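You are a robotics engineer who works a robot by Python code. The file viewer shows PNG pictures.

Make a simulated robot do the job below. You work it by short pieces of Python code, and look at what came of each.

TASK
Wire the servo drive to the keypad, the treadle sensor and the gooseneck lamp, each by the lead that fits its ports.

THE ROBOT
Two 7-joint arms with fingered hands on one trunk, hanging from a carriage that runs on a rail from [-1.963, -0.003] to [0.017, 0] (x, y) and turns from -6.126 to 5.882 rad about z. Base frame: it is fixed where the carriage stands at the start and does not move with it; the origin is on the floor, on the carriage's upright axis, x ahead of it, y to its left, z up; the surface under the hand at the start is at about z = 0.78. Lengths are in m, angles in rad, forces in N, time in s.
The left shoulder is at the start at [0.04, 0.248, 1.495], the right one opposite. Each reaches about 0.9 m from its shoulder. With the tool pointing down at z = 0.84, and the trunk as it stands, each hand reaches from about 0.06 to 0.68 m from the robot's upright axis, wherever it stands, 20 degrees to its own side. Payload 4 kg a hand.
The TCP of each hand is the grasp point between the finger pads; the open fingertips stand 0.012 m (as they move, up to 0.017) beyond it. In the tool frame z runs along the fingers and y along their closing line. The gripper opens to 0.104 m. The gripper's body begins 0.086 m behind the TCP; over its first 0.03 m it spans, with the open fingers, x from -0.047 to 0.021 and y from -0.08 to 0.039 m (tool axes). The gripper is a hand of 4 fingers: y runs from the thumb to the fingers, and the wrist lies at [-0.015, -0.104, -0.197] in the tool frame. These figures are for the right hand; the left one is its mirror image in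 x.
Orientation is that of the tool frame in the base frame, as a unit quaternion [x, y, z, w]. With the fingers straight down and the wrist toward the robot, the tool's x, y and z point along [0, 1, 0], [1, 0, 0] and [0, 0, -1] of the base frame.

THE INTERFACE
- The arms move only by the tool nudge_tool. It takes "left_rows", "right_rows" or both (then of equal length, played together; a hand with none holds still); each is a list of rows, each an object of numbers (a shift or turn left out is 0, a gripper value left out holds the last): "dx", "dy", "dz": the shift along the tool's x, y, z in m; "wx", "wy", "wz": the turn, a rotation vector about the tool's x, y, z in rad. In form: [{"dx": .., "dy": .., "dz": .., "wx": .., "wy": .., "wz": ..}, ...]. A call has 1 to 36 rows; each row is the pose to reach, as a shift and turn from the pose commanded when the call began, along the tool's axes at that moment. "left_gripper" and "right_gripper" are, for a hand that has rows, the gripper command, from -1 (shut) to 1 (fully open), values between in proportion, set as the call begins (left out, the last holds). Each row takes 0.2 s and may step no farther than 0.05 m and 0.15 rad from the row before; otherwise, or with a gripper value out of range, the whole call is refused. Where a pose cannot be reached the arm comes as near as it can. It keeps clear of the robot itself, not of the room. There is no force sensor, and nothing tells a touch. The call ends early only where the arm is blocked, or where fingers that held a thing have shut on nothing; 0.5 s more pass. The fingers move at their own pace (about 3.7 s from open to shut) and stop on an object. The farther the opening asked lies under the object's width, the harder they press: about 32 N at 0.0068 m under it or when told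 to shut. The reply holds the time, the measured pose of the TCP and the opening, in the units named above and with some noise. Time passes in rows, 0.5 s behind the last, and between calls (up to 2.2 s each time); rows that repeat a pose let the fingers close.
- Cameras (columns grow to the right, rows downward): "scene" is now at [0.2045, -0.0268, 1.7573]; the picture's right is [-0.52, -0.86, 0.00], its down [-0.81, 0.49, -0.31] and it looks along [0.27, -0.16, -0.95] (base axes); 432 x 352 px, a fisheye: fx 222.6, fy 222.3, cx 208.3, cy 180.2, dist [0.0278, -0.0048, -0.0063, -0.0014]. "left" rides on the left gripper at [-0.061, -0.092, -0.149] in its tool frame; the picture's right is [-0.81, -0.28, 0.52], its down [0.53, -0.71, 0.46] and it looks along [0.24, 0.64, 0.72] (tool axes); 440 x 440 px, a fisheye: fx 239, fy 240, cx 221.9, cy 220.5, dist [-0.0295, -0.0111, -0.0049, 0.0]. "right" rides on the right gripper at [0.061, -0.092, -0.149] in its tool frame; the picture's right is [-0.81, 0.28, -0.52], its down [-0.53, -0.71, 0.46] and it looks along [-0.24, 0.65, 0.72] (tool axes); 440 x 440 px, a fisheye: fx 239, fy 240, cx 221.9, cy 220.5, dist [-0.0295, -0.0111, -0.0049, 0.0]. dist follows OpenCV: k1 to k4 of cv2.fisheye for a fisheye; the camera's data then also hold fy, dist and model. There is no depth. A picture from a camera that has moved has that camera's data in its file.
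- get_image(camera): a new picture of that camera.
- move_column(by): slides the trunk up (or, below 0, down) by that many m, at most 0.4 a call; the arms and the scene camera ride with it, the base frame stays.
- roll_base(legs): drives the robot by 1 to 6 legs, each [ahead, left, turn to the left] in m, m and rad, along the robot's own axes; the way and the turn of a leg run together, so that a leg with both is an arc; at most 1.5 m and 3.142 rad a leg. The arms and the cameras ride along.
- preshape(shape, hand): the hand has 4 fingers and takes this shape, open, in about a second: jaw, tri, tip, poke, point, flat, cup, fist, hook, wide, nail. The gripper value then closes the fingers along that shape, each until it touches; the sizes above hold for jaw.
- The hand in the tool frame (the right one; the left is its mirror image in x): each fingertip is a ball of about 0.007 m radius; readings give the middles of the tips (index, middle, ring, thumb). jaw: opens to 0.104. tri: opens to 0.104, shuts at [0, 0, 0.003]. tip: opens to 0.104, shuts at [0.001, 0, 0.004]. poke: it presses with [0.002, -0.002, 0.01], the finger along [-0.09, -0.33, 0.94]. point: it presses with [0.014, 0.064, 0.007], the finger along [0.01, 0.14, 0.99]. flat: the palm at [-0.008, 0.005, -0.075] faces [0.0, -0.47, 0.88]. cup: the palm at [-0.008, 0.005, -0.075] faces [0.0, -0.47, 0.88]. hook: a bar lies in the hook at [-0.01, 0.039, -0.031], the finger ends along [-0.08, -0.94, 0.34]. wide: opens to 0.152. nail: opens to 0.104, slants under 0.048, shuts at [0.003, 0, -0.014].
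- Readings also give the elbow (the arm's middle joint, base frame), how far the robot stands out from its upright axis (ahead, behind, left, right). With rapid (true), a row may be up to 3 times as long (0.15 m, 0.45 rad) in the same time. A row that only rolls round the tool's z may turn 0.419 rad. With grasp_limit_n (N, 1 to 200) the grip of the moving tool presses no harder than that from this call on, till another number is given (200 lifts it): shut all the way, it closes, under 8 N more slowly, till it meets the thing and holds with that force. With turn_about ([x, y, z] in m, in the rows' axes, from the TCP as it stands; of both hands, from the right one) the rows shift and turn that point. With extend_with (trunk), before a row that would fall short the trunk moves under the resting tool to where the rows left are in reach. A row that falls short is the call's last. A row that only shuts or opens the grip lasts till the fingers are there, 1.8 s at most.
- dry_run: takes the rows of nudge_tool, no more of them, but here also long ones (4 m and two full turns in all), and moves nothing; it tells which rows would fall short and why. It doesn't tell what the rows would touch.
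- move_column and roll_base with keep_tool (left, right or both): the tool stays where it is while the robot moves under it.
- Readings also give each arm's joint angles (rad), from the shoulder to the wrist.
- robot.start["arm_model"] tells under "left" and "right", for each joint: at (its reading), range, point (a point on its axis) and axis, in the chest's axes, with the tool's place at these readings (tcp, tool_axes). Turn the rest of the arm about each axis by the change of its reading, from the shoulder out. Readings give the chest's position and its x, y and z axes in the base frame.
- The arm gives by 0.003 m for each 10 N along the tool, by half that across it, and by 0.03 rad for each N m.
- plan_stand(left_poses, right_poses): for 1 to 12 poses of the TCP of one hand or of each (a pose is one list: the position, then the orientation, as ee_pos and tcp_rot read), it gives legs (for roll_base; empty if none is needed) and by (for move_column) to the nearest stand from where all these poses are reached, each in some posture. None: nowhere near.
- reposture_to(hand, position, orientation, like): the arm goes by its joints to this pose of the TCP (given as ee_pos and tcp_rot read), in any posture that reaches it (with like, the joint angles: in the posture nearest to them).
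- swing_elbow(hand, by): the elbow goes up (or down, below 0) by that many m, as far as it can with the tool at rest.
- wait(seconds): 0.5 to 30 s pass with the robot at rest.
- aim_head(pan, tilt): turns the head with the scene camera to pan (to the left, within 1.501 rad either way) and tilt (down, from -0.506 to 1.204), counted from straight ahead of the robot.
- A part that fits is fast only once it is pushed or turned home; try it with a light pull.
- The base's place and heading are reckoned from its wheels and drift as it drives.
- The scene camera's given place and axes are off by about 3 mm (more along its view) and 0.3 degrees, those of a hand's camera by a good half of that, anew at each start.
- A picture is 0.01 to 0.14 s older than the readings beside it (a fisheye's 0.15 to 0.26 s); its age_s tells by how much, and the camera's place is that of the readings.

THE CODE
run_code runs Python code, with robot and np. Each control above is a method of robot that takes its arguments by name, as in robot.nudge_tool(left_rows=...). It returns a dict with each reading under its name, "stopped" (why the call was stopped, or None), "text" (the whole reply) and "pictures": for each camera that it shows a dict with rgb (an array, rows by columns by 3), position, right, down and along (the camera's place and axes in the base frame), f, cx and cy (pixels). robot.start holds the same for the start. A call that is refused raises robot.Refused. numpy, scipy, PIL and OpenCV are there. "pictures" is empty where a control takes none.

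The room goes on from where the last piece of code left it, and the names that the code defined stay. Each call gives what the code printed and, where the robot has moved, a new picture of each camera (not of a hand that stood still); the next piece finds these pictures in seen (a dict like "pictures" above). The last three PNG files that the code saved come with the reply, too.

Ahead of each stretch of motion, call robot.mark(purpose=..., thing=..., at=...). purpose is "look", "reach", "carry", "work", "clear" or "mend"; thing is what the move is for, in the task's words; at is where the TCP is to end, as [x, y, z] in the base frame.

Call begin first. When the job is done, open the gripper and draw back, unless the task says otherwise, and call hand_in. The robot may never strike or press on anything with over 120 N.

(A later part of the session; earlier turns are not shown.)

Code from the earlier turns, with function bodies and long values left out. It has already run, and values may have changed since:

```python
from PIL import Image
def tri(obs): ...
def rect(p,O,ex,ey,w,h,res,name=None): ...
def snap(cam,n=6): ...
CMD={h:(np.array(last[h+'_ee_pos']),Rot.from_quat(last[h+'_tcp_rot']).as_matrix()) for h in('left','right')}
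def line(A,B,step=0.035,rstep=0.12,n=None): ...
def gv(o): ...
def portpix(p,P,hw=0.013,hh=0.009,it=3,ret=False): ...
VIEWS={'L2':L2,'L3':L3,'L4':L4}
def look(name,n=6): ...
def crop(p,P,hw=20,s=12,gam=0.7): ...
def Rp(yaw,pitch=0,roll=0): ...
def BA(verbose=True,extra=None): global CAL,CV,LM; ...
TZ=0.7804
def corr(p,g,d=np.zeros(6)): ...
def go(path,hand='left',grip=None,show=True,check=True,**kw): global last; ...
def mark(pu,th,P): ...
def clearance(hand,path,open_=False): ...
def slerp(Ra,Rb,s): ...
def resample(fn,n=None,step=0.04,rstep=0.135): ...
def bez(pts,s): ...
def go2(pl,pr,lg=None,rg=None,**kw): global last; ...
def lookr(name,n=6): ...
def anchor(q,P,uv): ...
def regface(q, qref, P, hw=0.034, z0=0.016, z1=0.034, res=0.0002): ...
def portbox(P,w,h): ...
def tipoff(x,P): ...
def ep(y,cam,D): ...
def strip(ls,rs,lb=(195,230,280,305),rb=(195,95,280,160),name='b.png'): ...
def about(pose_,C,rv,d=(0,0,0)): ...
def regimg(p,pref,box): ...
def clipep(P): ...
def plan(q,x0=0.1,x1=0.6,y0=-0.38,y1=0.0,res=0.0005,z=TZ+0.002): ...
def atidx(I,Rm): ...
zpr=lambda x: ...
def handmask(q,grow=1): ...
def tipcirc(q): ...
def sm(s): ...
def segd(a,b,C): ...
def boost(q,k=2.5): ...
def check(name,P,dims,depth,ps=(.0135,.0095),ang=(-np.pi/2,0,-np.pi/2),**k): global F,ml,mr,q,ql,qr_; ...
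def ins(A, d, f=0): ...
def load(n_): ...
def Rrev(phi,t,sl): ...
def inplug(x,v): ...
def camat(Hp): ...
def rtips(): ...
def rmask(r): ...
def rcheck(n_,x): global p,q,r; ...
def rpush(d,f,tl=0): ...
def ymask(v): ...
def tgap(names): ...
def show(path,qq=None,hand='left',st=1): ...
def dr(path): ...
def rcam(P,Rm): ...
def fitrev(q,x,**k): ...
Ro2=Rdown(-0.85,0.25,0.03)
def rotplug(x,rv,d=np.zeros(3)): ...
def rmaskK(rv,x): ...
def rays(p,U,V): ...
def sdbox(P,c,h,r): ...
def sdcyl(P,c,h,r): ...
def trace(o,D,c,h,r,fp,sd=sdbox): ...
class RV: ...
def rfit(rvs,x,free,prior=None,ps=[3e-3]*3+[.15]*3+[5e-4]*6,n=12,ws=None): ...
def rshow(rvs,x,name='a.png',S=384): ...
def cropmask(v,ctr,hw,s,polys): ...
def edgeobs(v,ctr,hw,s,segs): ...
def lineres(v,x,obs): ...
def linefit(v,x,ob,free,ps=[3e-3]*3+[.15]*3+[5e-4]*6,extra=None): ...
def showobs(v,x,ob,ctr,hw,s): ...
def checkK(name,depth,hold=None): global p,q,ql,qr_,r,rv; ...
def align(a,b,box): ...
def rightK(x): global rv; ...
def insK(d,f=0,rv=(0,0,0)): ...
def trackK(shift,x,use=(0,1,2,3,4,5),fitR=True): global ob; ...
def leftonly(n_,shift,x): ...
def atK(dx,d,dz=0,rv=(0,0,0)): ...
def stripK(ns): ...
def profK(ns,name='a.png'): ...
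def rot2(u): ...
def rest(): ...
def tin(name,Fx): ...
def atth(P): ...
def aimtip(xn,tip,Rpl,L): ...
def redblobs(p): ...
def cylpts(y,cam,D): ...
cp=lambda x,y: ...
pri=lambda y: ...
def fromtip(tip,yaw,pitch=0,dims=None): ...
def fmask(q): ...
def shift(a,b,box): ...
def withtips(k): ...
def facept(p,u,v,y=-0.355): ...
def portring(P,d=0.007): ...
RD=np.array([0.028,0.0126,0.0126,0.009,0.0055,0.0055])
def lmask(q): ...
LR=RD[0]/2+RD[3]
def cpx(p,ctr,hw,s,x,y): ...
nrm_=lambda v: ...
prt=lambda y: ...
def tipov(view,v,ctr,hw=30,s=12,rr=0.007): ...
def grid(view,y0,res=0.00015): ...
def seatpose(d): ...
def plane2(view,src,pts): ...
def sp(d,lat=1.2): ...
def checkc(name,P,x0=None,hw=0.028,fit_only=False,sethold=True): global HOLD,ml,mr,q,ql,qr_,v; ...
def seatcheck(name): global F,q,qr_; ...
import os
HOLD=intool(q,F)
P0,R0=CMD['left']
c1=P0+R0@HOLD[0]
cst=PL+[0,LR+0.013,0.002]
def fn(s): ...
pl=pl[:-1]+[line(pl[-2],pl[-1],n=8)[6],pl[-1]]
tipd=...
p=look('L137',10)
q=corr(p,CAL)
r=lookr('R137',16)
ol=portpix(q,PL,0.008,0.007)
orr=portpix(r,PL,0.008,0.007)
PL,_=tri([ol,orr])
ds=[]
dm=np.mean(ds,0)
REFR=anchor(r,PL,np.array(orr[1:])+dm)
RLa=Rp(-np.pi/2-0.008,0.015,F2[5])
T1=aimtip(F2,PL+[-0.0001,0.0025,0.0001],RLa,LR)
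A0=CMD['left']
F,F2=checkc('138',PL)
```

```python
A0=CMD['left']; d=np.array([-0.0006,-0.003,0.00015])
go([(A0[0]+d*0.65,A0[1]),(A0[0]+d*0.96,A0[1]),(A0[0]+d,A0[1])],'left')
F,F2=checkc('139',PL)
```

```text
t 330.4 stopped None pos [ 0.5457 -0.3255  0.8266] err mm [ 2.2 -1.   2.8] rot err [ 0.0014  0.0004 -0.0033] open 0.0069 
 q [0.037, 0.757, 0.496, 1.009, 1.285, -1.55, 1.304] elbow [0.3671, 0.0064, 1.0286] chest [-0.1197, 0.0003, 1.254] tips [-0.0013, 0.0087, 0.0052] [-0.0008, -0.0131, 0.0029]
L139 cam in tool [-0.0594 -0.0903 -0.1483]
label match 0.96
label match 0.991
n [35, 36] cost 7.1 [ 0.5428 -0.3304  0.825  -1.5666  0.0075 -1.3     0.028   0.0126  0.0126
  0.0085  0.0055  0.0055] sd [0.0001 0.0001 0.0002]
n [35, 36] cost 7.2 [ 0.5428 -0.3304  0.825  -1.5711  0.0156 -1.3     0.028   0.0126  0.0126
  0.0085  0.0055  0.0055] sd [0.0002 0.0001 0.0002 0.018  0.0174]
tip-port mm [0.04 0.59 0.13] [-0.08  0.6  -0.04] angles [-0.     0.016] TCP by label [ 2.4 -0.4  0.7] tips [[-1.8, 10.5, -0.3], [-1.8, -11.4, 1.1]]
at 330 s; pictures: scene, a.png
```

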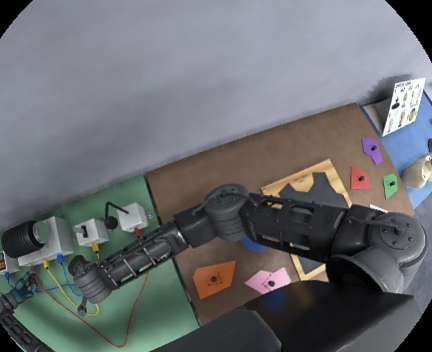

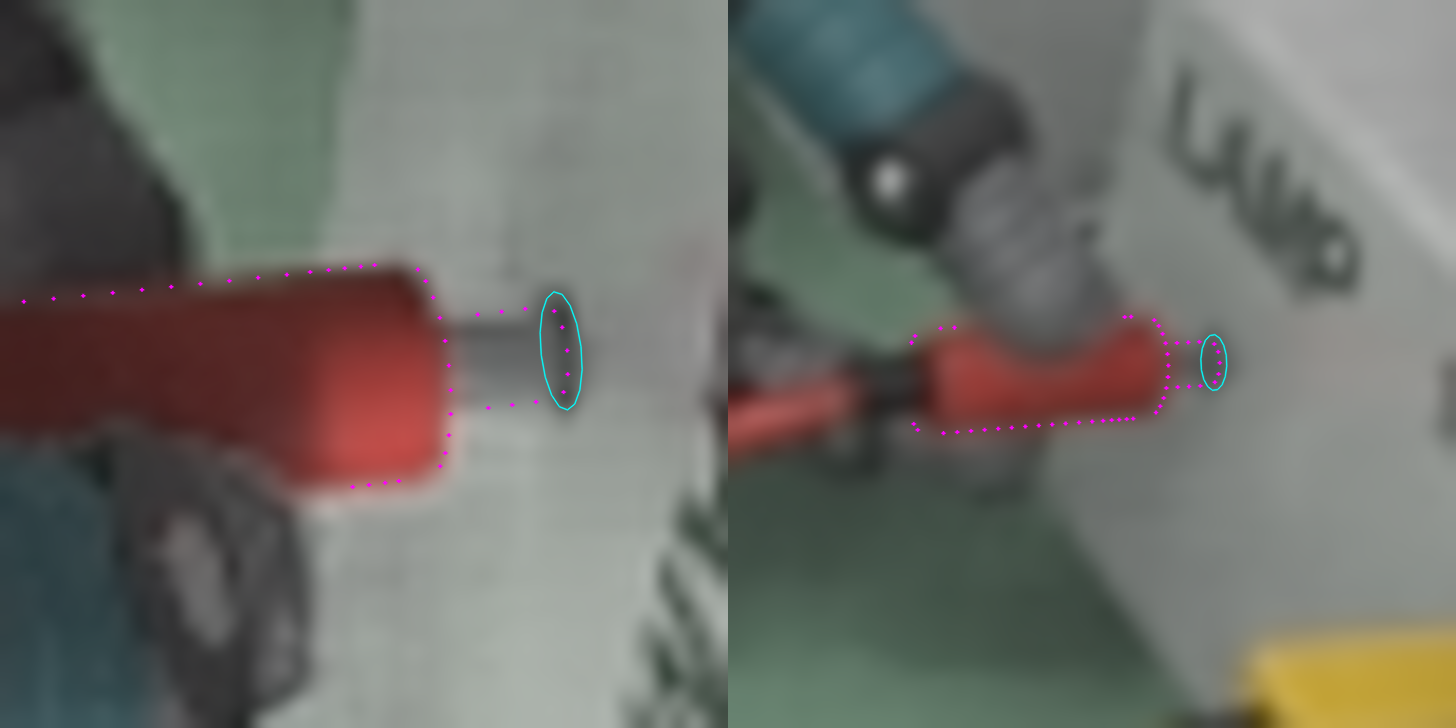

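```python
A=(CMD['left'][0]+[0.0002,-0.0004,-0.0001],CMD['left'][1]); F139=F2.copy()
mark('work','red lead plug into the drive LAMP port',atK(0,8.5)[0])
go([atK(0,0.9),atK(0,2.3),atK(-0.1,3.3,0.1),atK(-0.1,3.5,0.1)],'left')
F,F2=checkc('140',PL)
RB3=(140,75,225,140)
strip(['L139','L140'],['R139','R140'],rb=RB3)
```

```text
t 331.7 stopped None pos [ 0.5436 -0.3273  0.8244] err mm [-0.   1.1  0.6] rot err [ 0.0051  0.0018 -0.0027] open 0.0062 
 q [0.047, 0.757, 0.487, 1.004, 1.279, -1.548, 1.307] elbow [0.368, 0.0035, 1.0273] chest [-0.1185, -0.0006, 1.254] tips [-0.0035, 0.0095, 0.0047] [-0.0008, -0.0131, 0.0029]
L140 cam in tool [-0.0625 -0.0914 -0.1489]
label match 0.934
label match 0.97
n [33, 33] cost 14.5 [ 0.5429 -0.3326  0.8241 -1.5728  0.0175 -1.3005  0.028   0.0126  0.0126
  0.0085  0.0055  0.0055] sd [0.0002 0.0001 0.0002]
n [34, 35] cost 8.6 [ 0.543  -0.3327  0.8238 -1.569  -0.0596 -1.3005  0.028   0.0126  0.0126
  0.0085  0.0055  0.0055] sd [0.0002 0.0001 0.0002 0.0187 0.0185]
tip-port mm [-0.07 -1.64 -0.95] [ 0.12 -1.69  0.46] angles [ 0.002 -0.06 ] TCP by label [ 1.5  1.2 -0.7] tips [[-1.4, 11.2, 0.5], [-1.0, -11.6, 0.2]]
at 332 s; pictures: scene, left, a.png, b.png
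```

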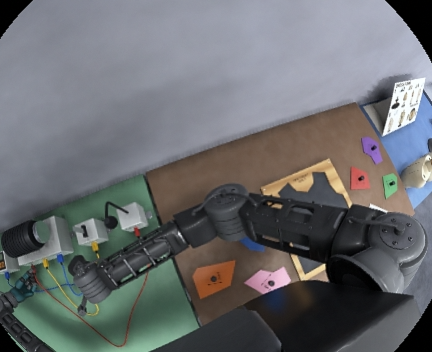

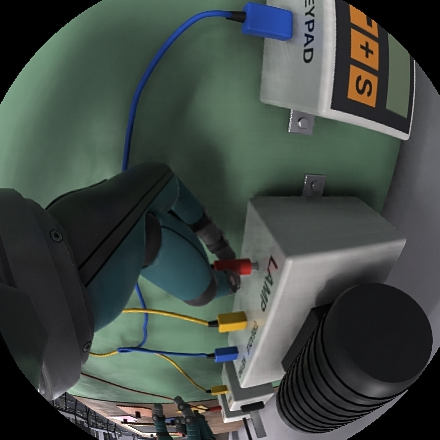

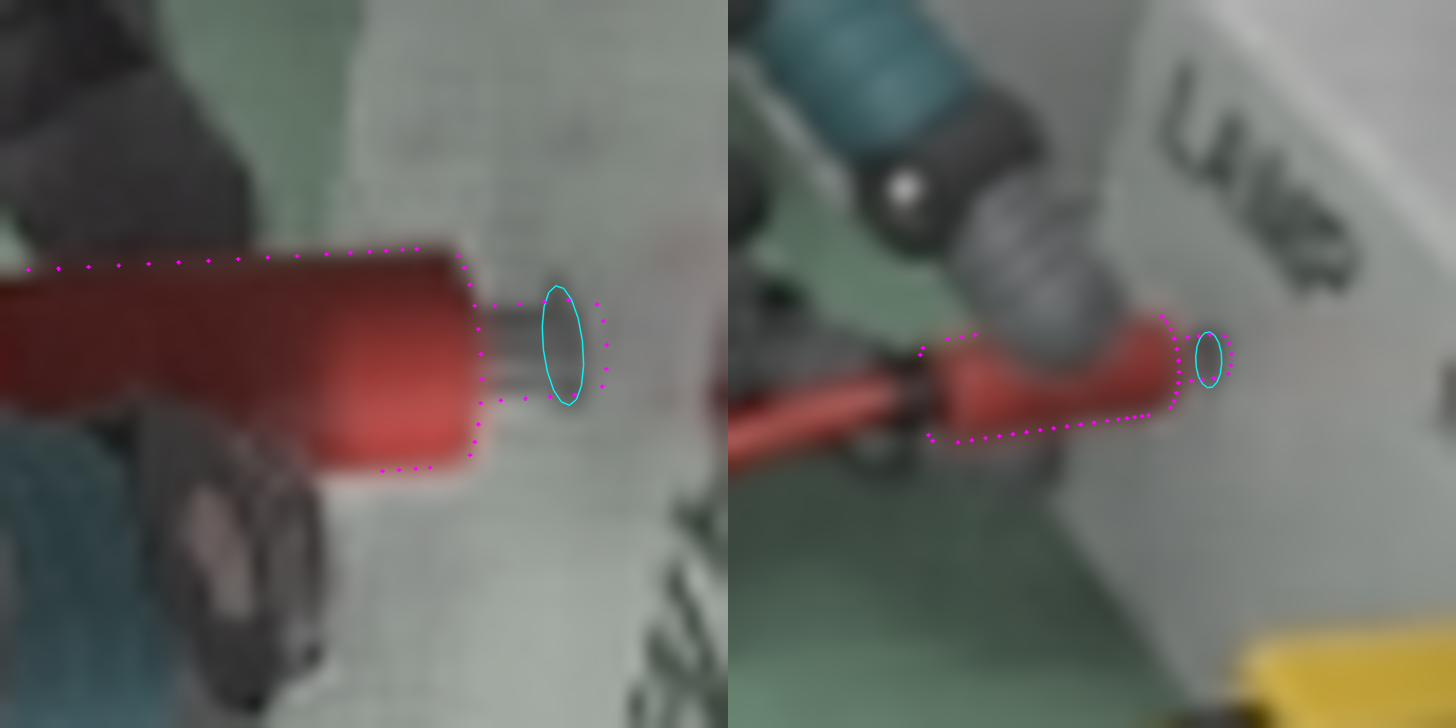

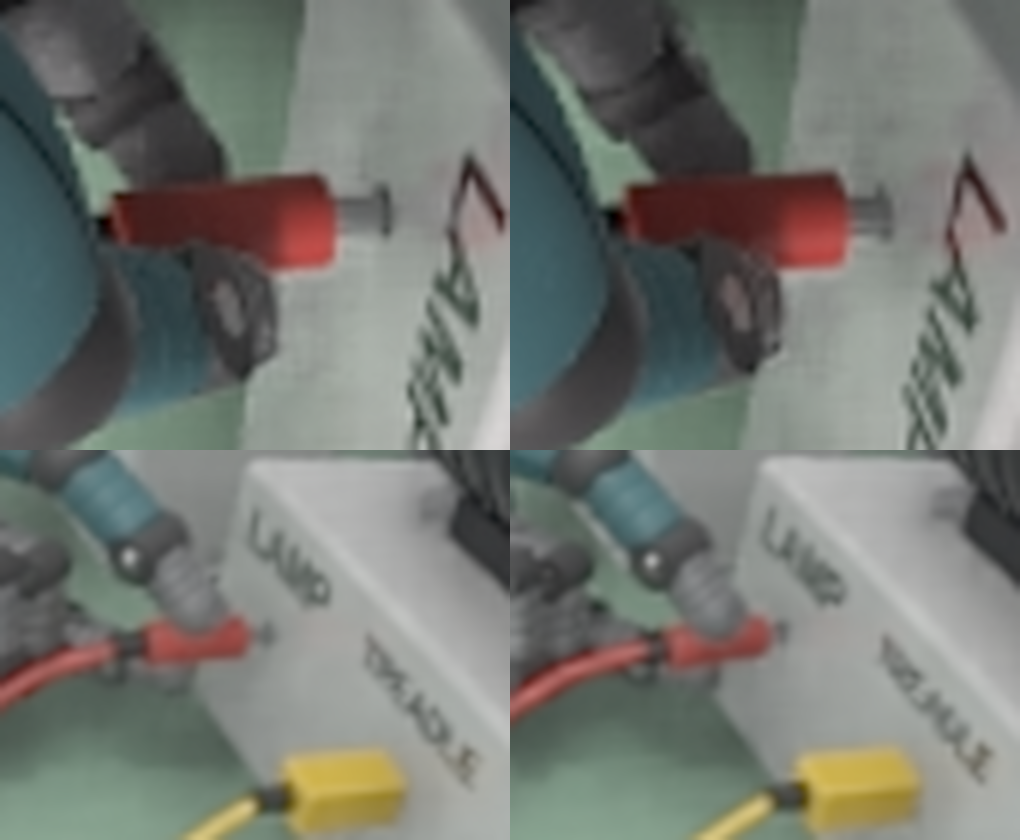

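```python
go([atK(-0.1,5,1.0),atK(-0.2,6.7,1.4,(0.003,0,0)),atK(-0.3,8.3,1.7,(0.006,0,0.025)),atK(-0.4,9.8,1.9,(0.01,0,-0.025)),atK(-0.5,10.8,2.0,(0.012,0,0)),atK(-0.5,11,2.0,(0.012,0,0))],'left',grip=-1,grasp_limit_n=21)
F,F2=checkc('141',PL,np.r_[PL+[0,LR-0.004,0],-np.pi/2,0,-1.3,RD])
strip(['L139','L140','L141'],['R139','R140','R141'],rb=RB3)
```

```text
t 333.4 stopped None pos [ 0.5456 -0.3323  0.8255] err mm [ 2.4  3.6 -0.2] rot err [ 0.0122  0.0021 -0.0013] open 0.0046 
 q [0.075, 0.764, 0.464, 0.986, 1.267, -1.555, 1.321] elbow [0.3687, -0.0023, 1.0299] chest [-0.1202, 0.0017, 1.2538] tips [-0.0012, 0.009, 0.0049] [0.0022, -0.012, 0.0025]
L141 cam in tool [-0.0618 -0.0898 -0.1479]
label match 0.908
label match 0.984
n [35, 28] cost 6.6 [ 0.542  -0.3347  0.824  -1.5708  0.     -1.3     0.028   0.0126  0.0126
  0.0085  0.0055  0.0055] sd [0.0002 0.0001 0.0002]
n [35, 28] cost 4.4 [ 0.542  -0.3347  0.8239 -1.5431 -0.0288 -1.3     0.028   0.0126  0.0126
  0.0085  0.0055  0.0055] sd [0.0002 0.0001 0.0002 0.0186 0.0183]
tip-port mm [-0.88 -3.72 -0.71] [-0.3  -3.74 -0.13] angles [ 0.028 -0.029] TCP by label [ 1.8  4.4 -1.7] tips [[-0.5, 10.1, -0.1], [-1.6, -11.3, -0.3]]
at 333 s; pictures: scene, left, a.png, b.png
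```

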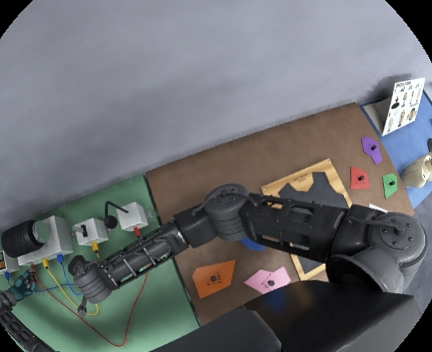

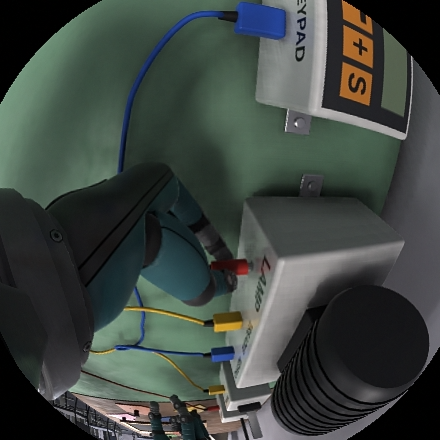

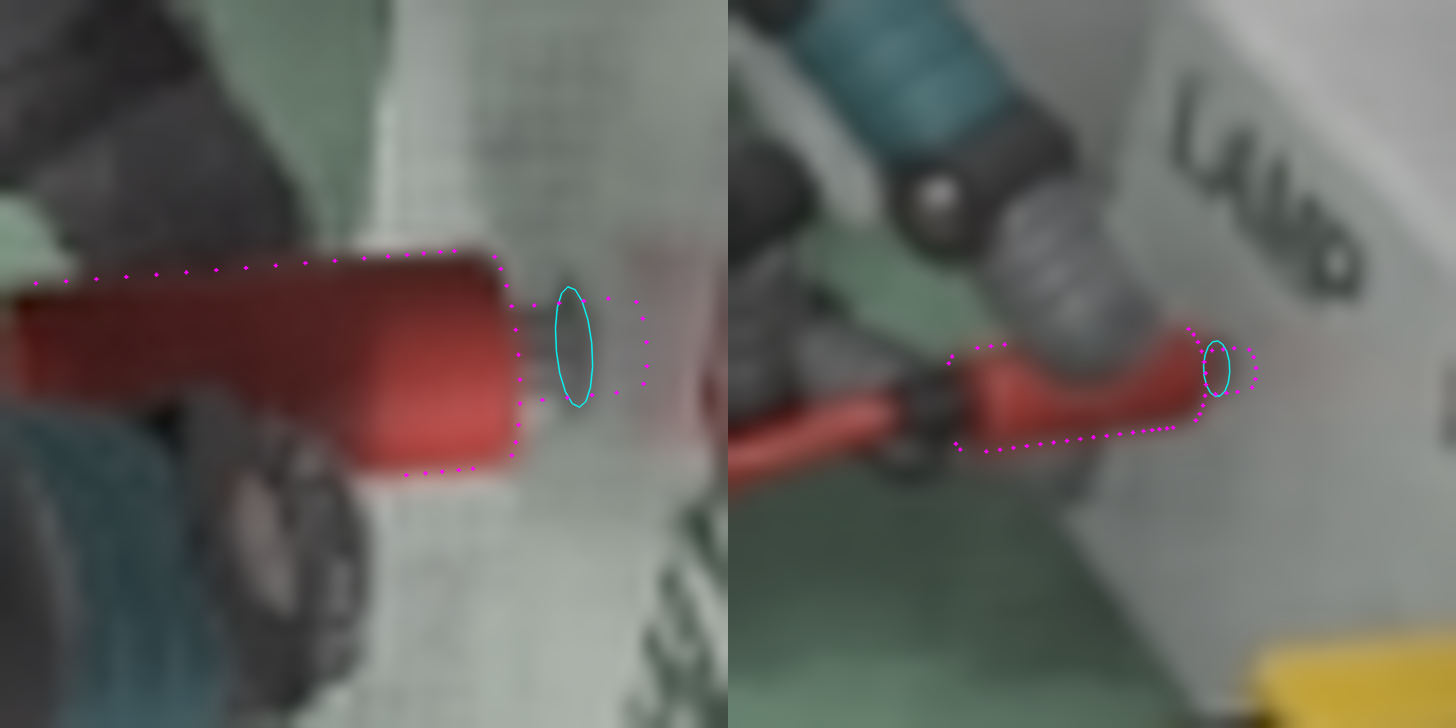

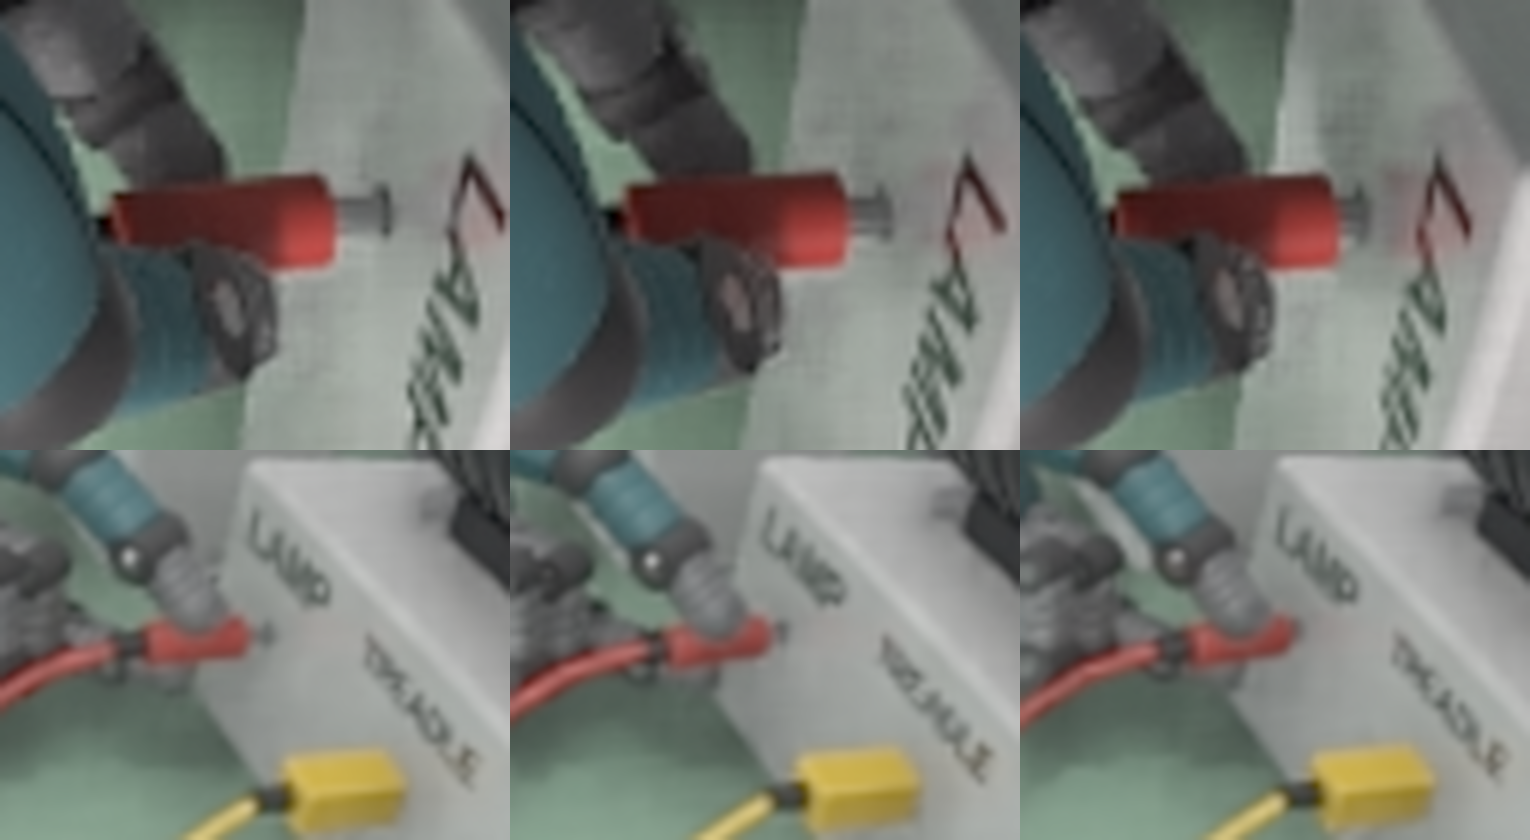

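```python
go([atK(-0.1,12.6,2.6,(0.014,0,-0.03)),atK(-0.1,14.2,2.9,(0.016,0,-0.07)),atK(-0.2,15.8,3.0,(0.018,0,0.0)),atK(-0.3,17.2,3.0,(0.02,0,0.05)),atK(-0.4,18.4,3.0,(0.02,0,0.01)),atK(-0.4,18.6,3.0,(0.02,0,0))],'left',grip=-1,grasp_limit_n=24)
F,F2=checkc('142',PL,np.r_[PL+[0,LR-0.0075,0],-np.pi/2,0,-1.3,RD])
strip(['L140','L141','L142'],['R140','R141','R142'],rb=RB3)
```

```text
t 335.0 stopped None pos [ 0.5452 -0.3377  0.8251] err mm [ 1.9  5.8 -1.6] rot err [ 0.0177 -0.0045  0.0033] open 0.0032 
 q [0.101, 0.768, 0.442, 0.979, 1.25, -1.553, 1.342] elbow [0.3723, -0.0103, 1.0369] chest [-0.1187, 0.0026, 1.2544] tips [-0.0008, 0.0099, 0.0046] [0.0044, -0.0097, 0.0015]
L142 cam in tool [-0.0621 -0.0899 -0.1494]
label match 0.809
label match 0.953
n [34, 30] cost 13.9 [ 0.5427 -0.3393  0.8238 -1.5708  0.     -1.3     0.028   0.0126  0.0126
  0.0085  0.0055  0.0055] sd [0.0002 0.0001 0.0002]
n [35, 30] cost 13.8 [ 0.5428 -0.3393  0.8237 -1.5643 -0.0434 -1.3     0.028   0.0126  0.0126
  0.0085  0.0055  0.0055] sd [0.0002 0.0001 0.0002 0.0183 0.0185]
tip-port mm [-0.16 -8.29 -0.88] [ 0.01 -8.27 -0.02] angles [ 0.007 -0.043] TCP by label [ 2.7  5.1 -2.4] tips [[0.9, 10.6, 0.3], [-1.5, -9.8, -0.6]]
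at 335 s; pictures: scene, left, a.png, b.png
```

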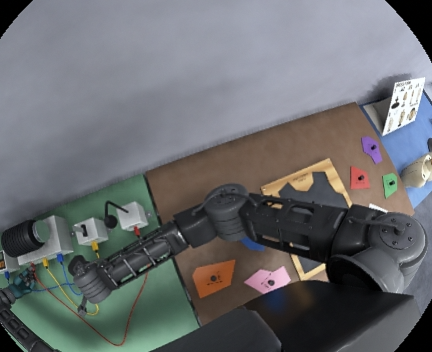

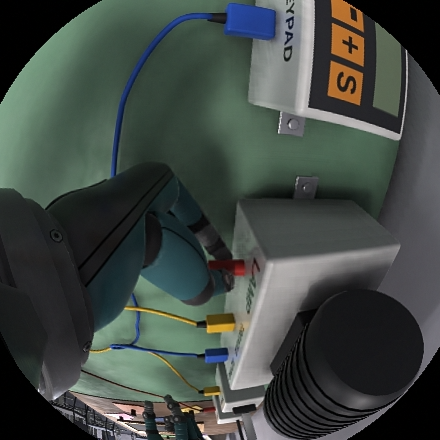

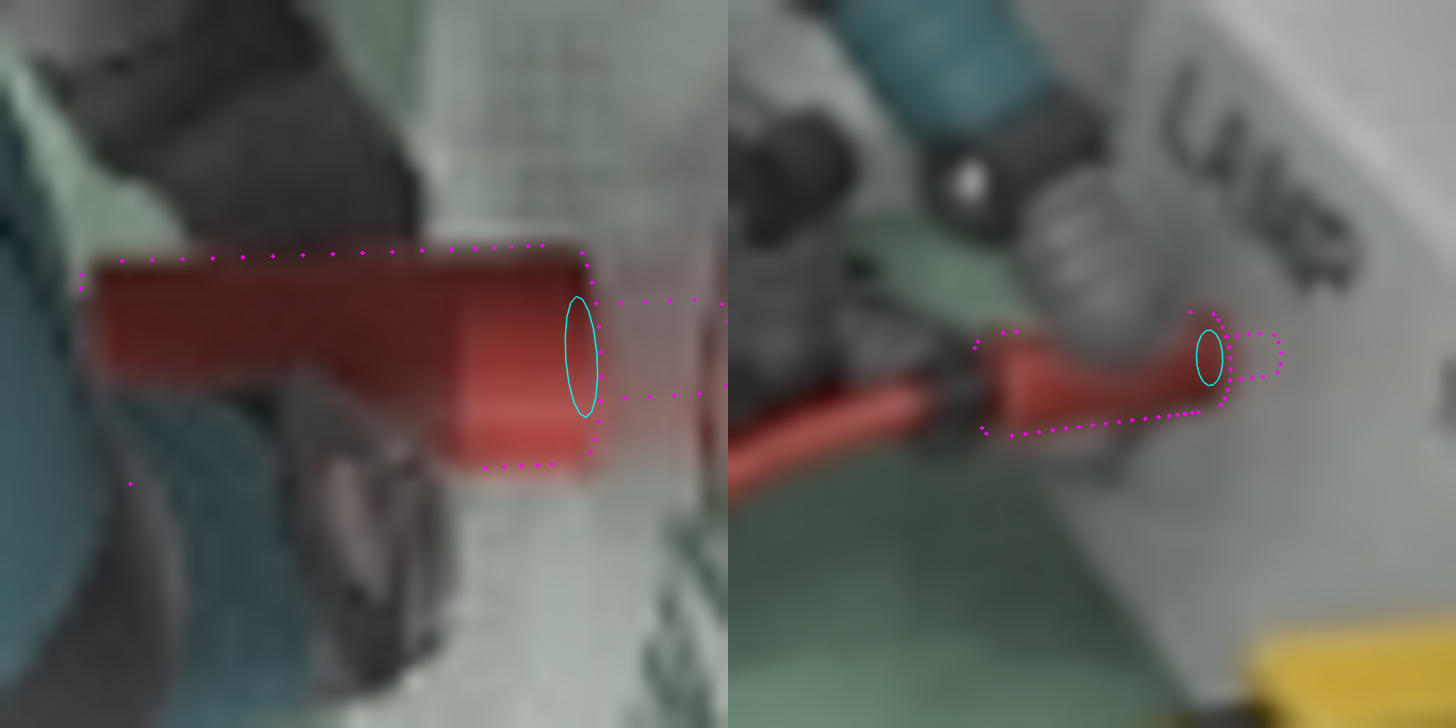

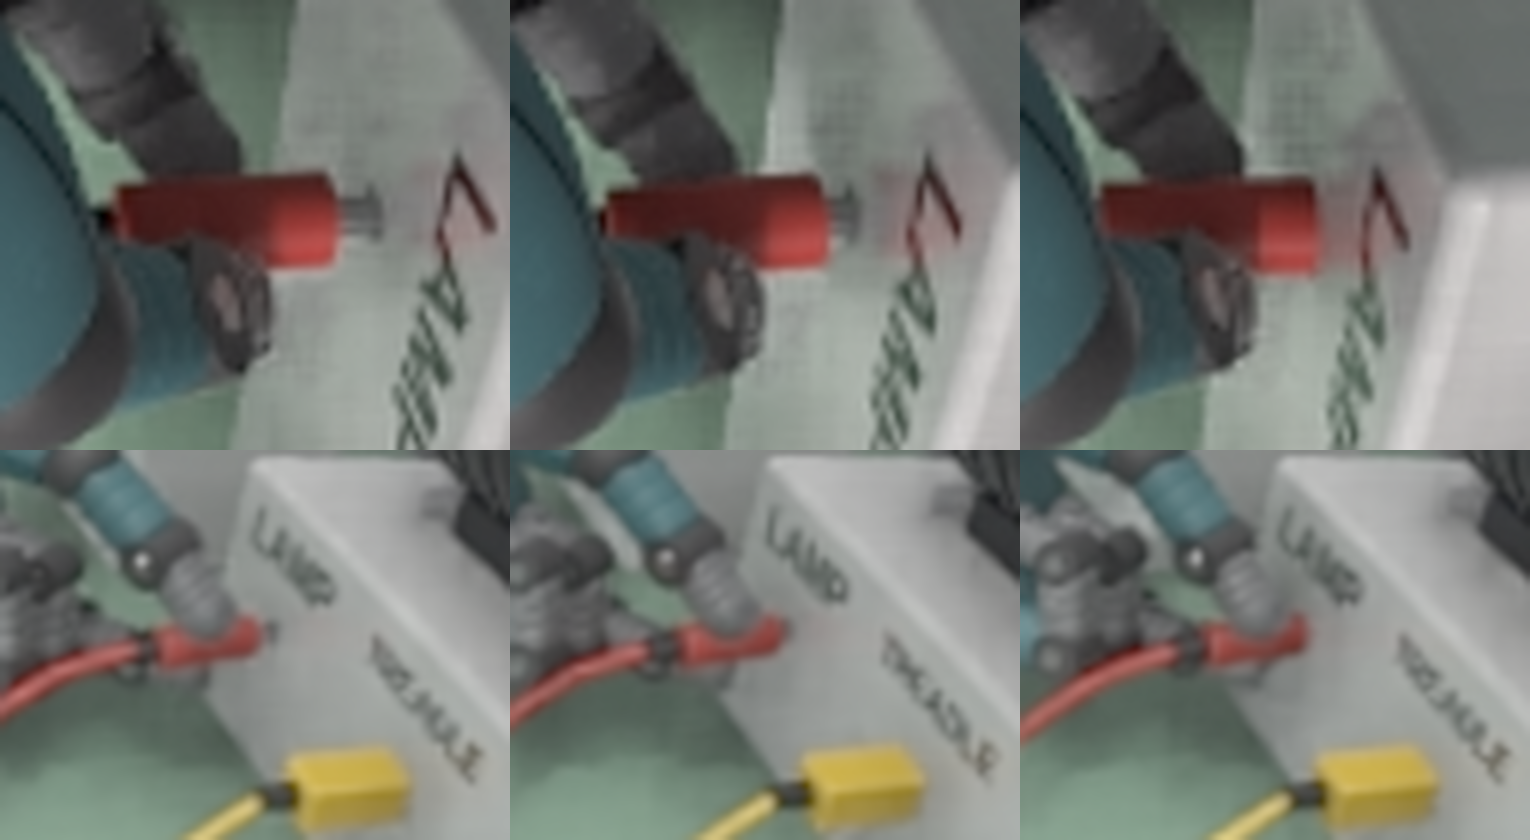

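```python
go([atK(-0.4,19.4,4.0,(0.022,0,0.02)),atK(-0.5,20,4.3,(0.024,0,0.035)),atK(-0.5,20.1,4.3,(0.024,0,0.036))],'left')
F,F2=checkc('143',PL,np.r_[PL+[0,LR-0.0083,0],-np.pi/2,0,-1.3,RD])
strip(['L126','L142','L143'],['R141','R142','R143'],rb=RB3)
```

```text
t 336.1 stopped None pos [ 0.5449 -0.3378  0.8256] err mm [ 1.8  7.1 -2.4] rot err [ 0.015  -0.0009 -0.0002] open 0.0032 
 q [0.079, 0.757, 0.461, 1.011, 1.25, -1.541, 1.381] elbow [0.3709, -0.0056, 1.028] chest [-0.1187, 0.0029, 1.2544] tips [-0.0008, 0.0099, 0.0046] [0.0044, -0.0097, 0.0015]
L143 cam in tool [-0.0618 -0.0897 -0.1495]
label match 0.808
label match 0.959
n [33, 30] cost 14.2 [ 0.5426 -0.3393  0.8242 -1.5708  0.     -1.3     0.028   0.0126  0.0126
  0.0085  0.0055  0.0055] sd [0.0002 0.0001 0.0002]
n [33, 31] cost 13.9 [ 0.5426 -0.3394  0.8241 -1.5573 -0.0271 -1.3     0.028   0.0126  0.0126
  0.0085  0.0055  0.0055] sd [0.0002 0.0001 0.0002 0.0188 0.0194]
tip-port mm [-0.26 -8.36 -0.44] [ 0.03 -8.41  0.1 ] angles [ 0.013 -0.027] TCP by label [ 2.6  6.2 -3.1] tips [[1.2, 10.5, 0.2], [-1.3, -9.9, -0.7]]
at 336 s; pictures: scene, a.png, b.png
```

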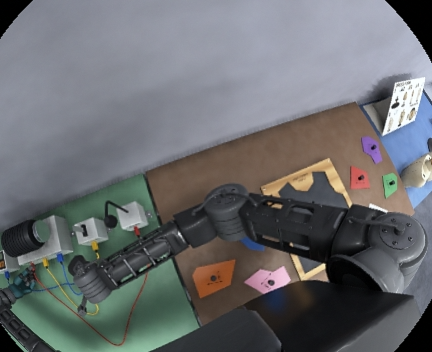

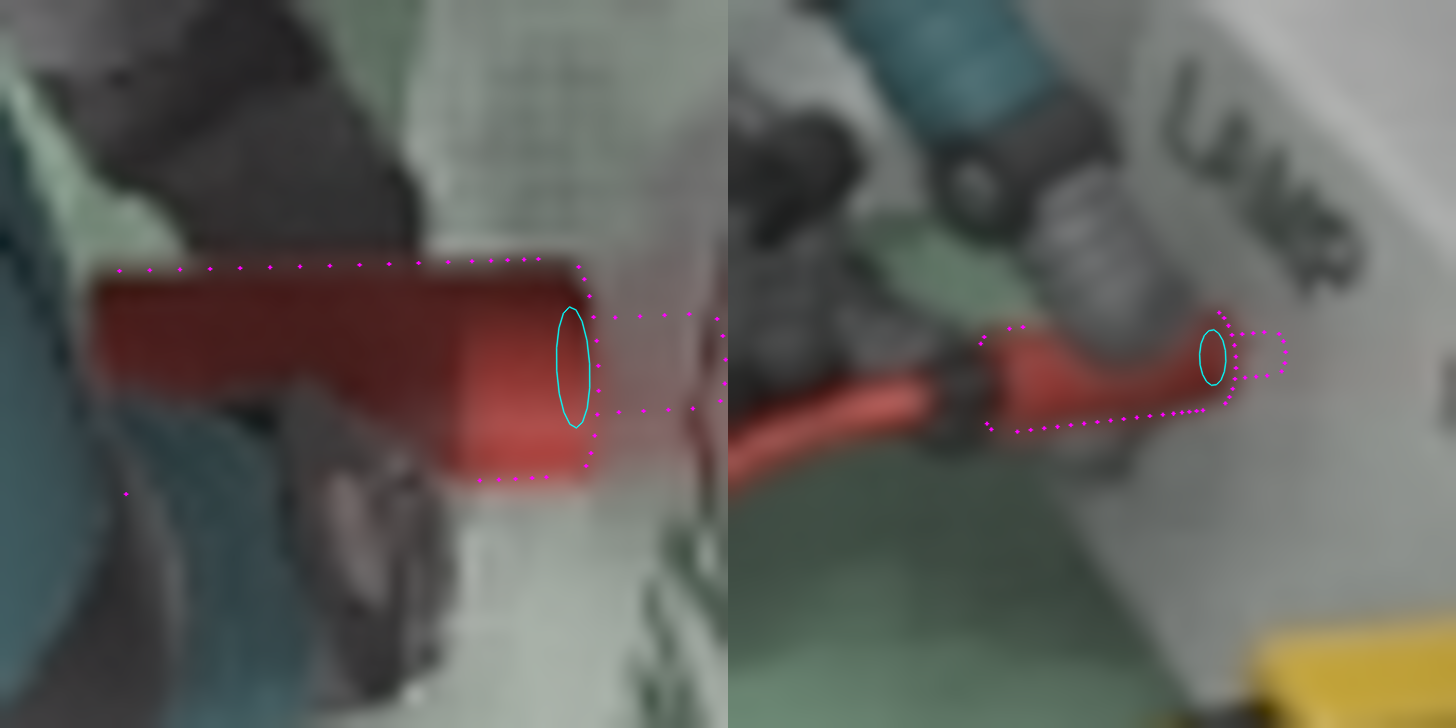

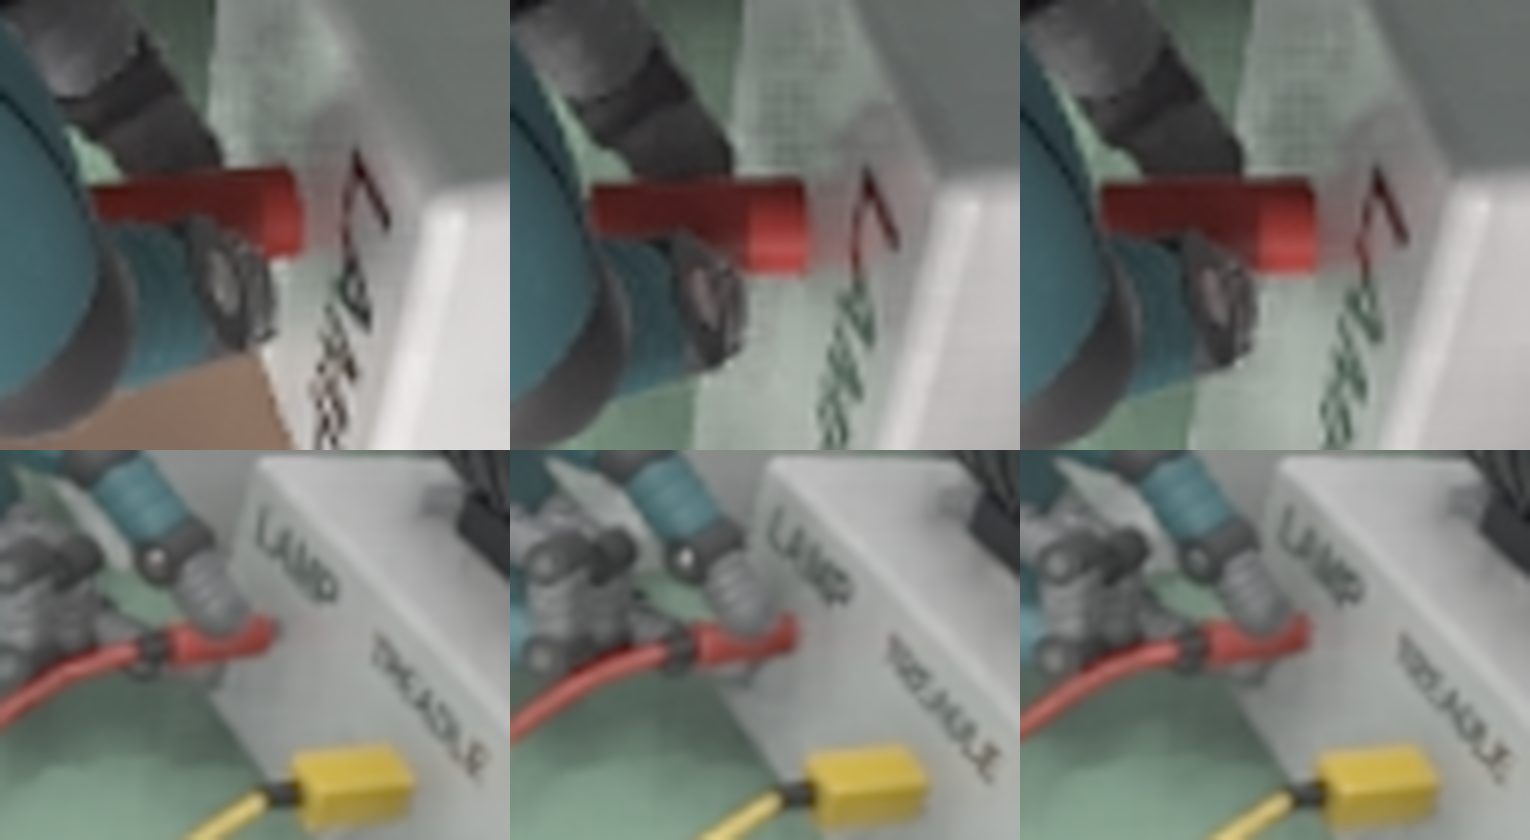

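```python
mark('work','light pull on the red plug in the drive',atK(0,5)[0])
go([atK(-0.2,14.5,2.4,(0.013,0,0.02)),atK(0.2,9.5,0.6,(0.004,0,0.01)),atK(0.4,5.4,-0.4),atK(0.4,5.2,-0.4)],'left')
F,F2=checkc('144',PL,np.r_[PL+[0,LR-0.008,0],-np.pi/2,0,-1.3,RD])
strip(['L127','L143','L144'],['R141','R143','R144'],rb=RB3)
```

```text
t 337.4 stopped None pos [ 0.5448 -0.3345  0.8266] err mm [ 0.7 -4.4  3.3] rot err [-0.0032 -0.0012  0.0024] open 0.0032 
 q [0.061, 0.756, 0.482, 1.0, 1.276, -1.543, 1.311] elbow [0.3678, -0.0017, 1.0298] chest [-0.119, -0.0018, 1.2554] tips [-0.0016, 0.0093, 0.0051] [0.0004, -0.0123, 0.0026]
L144 cam in tool [-0.0606 -0.09   -0.1475]
label match 0.843
label match 0.962
n [35, 35] cost 15.2 [ 0.5423 -0.3396  0.8253 -1.5708  0.     -1.3     0.028   0.0126  0.0126
  0.0085  0.0055  0.0055] sd [0.0002 0.0001 0.0002]
n [36, 33] cost 8.9 [ 0.542  -0.3396  0.8255 -1.5386  0.0435 -1.3     0.028   0.0126  0.0126
  0.0085  0.0055  0.0055] sd [0.0002 0.0001 0.0002 0.0185 0.018 ]
tip-port mm [-0.62 -8.66  0.63] [-0.12 -8.62 -0.12] angles [0.032 0.043] TCP by label [ 0.4 -5.3  1.7] tips [[-0.1, 11.0, -0.6], [-2.2, -10.7, 0.0]]
at 337 s; pictures: scene, right, left, a.png, b.png
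```

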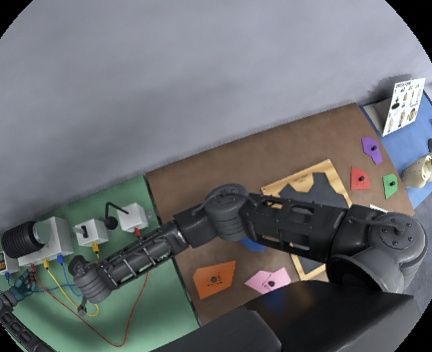

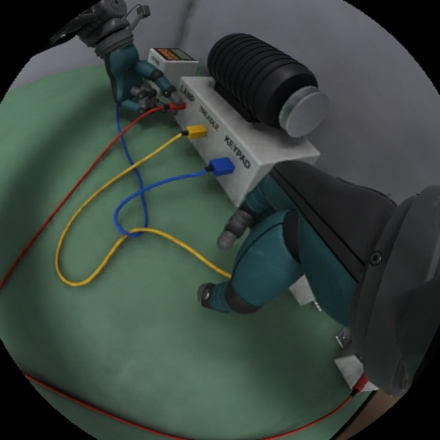

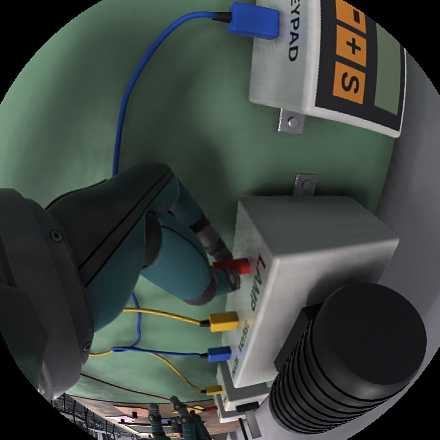

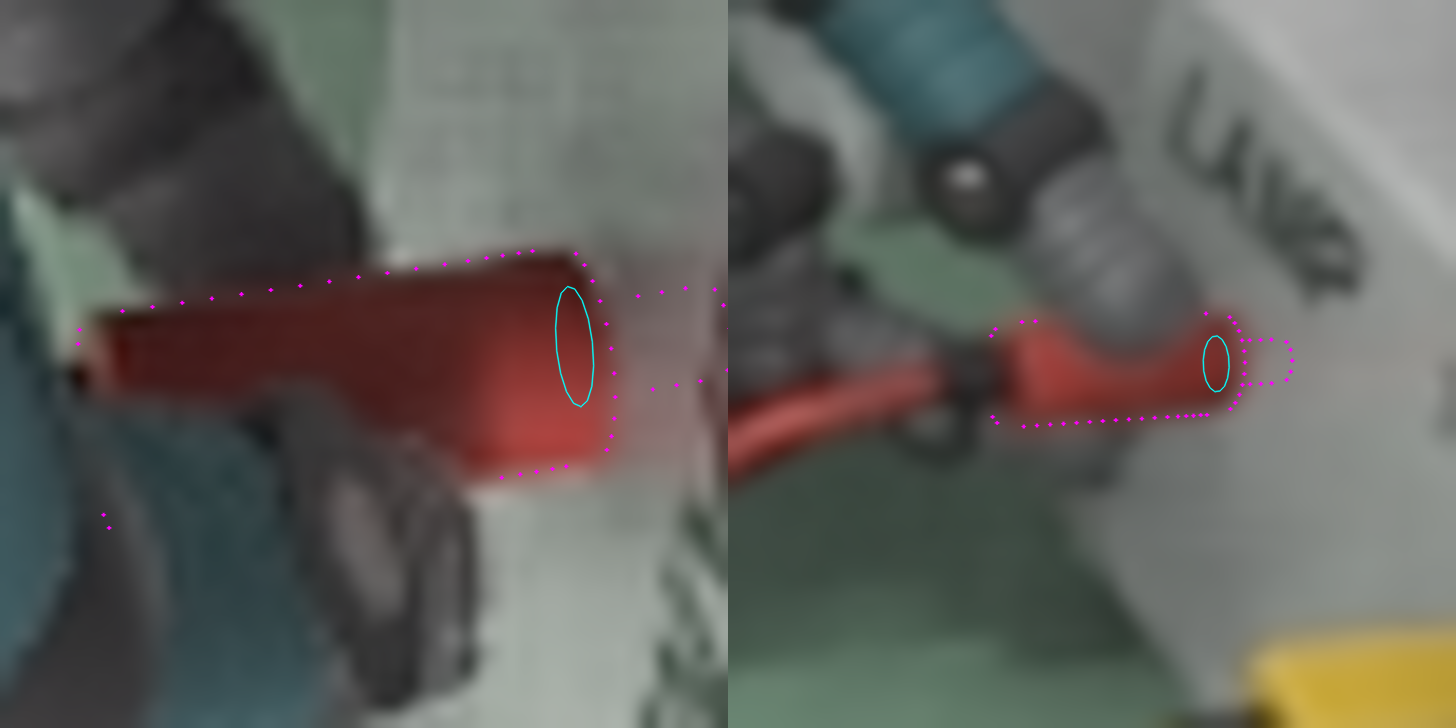

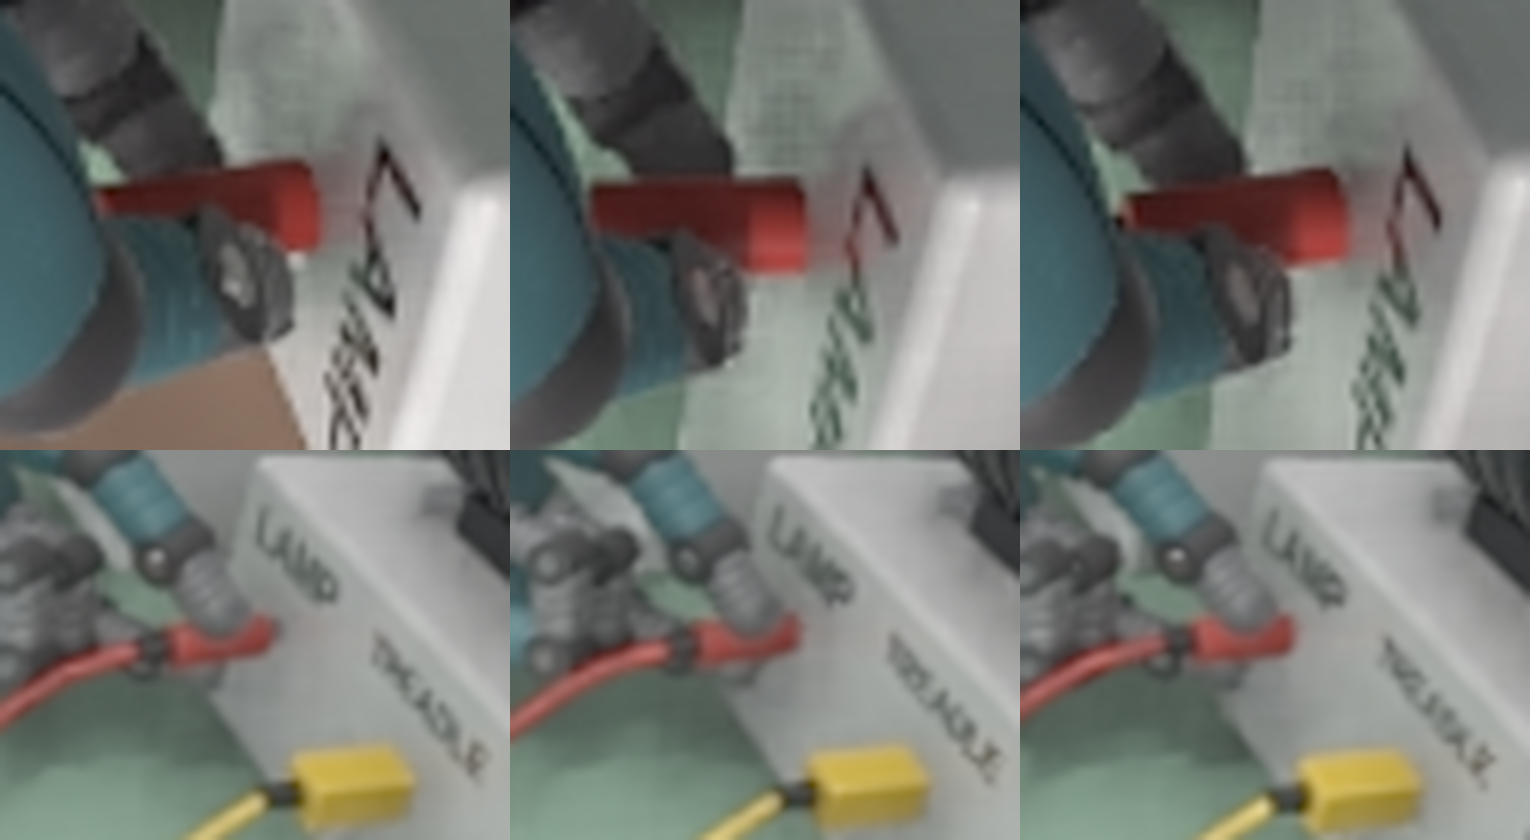

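```python
B0=atK(0.5,8.8,0.4)
pl1=[B0,(B0[0]+[0.0003,0,0.0003],B0[1]),(B0[0]+[0.002,0.001,0.001],B0[1]),(B0[0]+[0.011,0.005,0.0035],B0[1]),(B0[0]+[0.028,0.013,0.009],B0[1])]
S=pl1[-1]; Pe=np.array([0.575,-0.225,0.945]); Per=np.array([0.19,-0.215,0.94])
mark('clear','red lead plug in the drive',Pe)
go(pl1,'left',grip=gv(0.024))
look('L145',6); lookr('R145',6)
n=7; Pr0=CMD['right'][0]
pl=[(bez([S[0],S[0]+[0.03,0.025,0.05],Pe],k/n),S[1]) for k in range(1,n+1)]
pr=[(Pr0+(Per-Pr0)*sm(k/n),Ro2) for k in range(1,n+1)]
print(clearance('left',pl),clearance('left',pl[2:],True),clearance('right',pr,True))
go2(pl,pr,lg=gv(0.07),rg=gv(0.07))
p=look('L146',10); q=corr(p,CAL); r=lookr('R146',10); ps=snap('scene',10)
Image.fromarray(np.hstack([p['rgb'],r['rgb']]).astype(np.uint8)).resize((1760,880),Image.LANCZOS).save('e.png')
Image.fromarray(rect(ps,np.array([-0.1,0.1,TZ+0.02]),[1,0,0],[0,-1,0],0.9,0.58,0.0007).astype(np.uint8)).save('f.png')
```

```text
t 339.0 stopped None pos [ 0.575  -0.3215  0.8335] err mm [ 2.8 -0.8  0.4] rot err [ 0.0015 -0.0017  0.0011] open 0.0242 
 q [0.141, 0.819, 0.463, 0.85, 1.276, -1.571, 1.229] elbow [0.3855, -0.0148, 1.0482] chest [-0.1192, -0.0013, 1.2553] tips [0.0002, 0.0188, 0.005] [-0.0012, -0.0197, 0.0027]
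L145 cam in tool [-0.0619 -0.0913 -0.1474]
{'drive': 0.031, 'table': 0.036} {'table': 0.033} {'treadle': 0.029, 'lever': 0.039}
t 341.0 None [] [-0.1188, 0.0007, 1.2545]
left [ 0.5754 -0.2259  0.9477] [ 0.4 -0.9  2.7] [ 0.0008 -0.0031  0.0022] 0.0708 [-0.309, 0.852, 0.88, 1.285, 1.443, -1.784, 1.407] [0.3804, 0.083, 1.0633]
right [ 0.1911 -0.214   0.9396] [ 1.1  1.  -0.4] [ 0.0001 -0.0016  0.006 ] 0.0668 [0.86, -0.141, -1.524, 1.82, 0.375, -1.457, 1.326] [-0.2398, -0.3072, 1.0488]
L146 cam in tool [-0.0604 -0.0904 -0.1496]
at 341 s; pictures: scene, right, left, e.png, f.png
```

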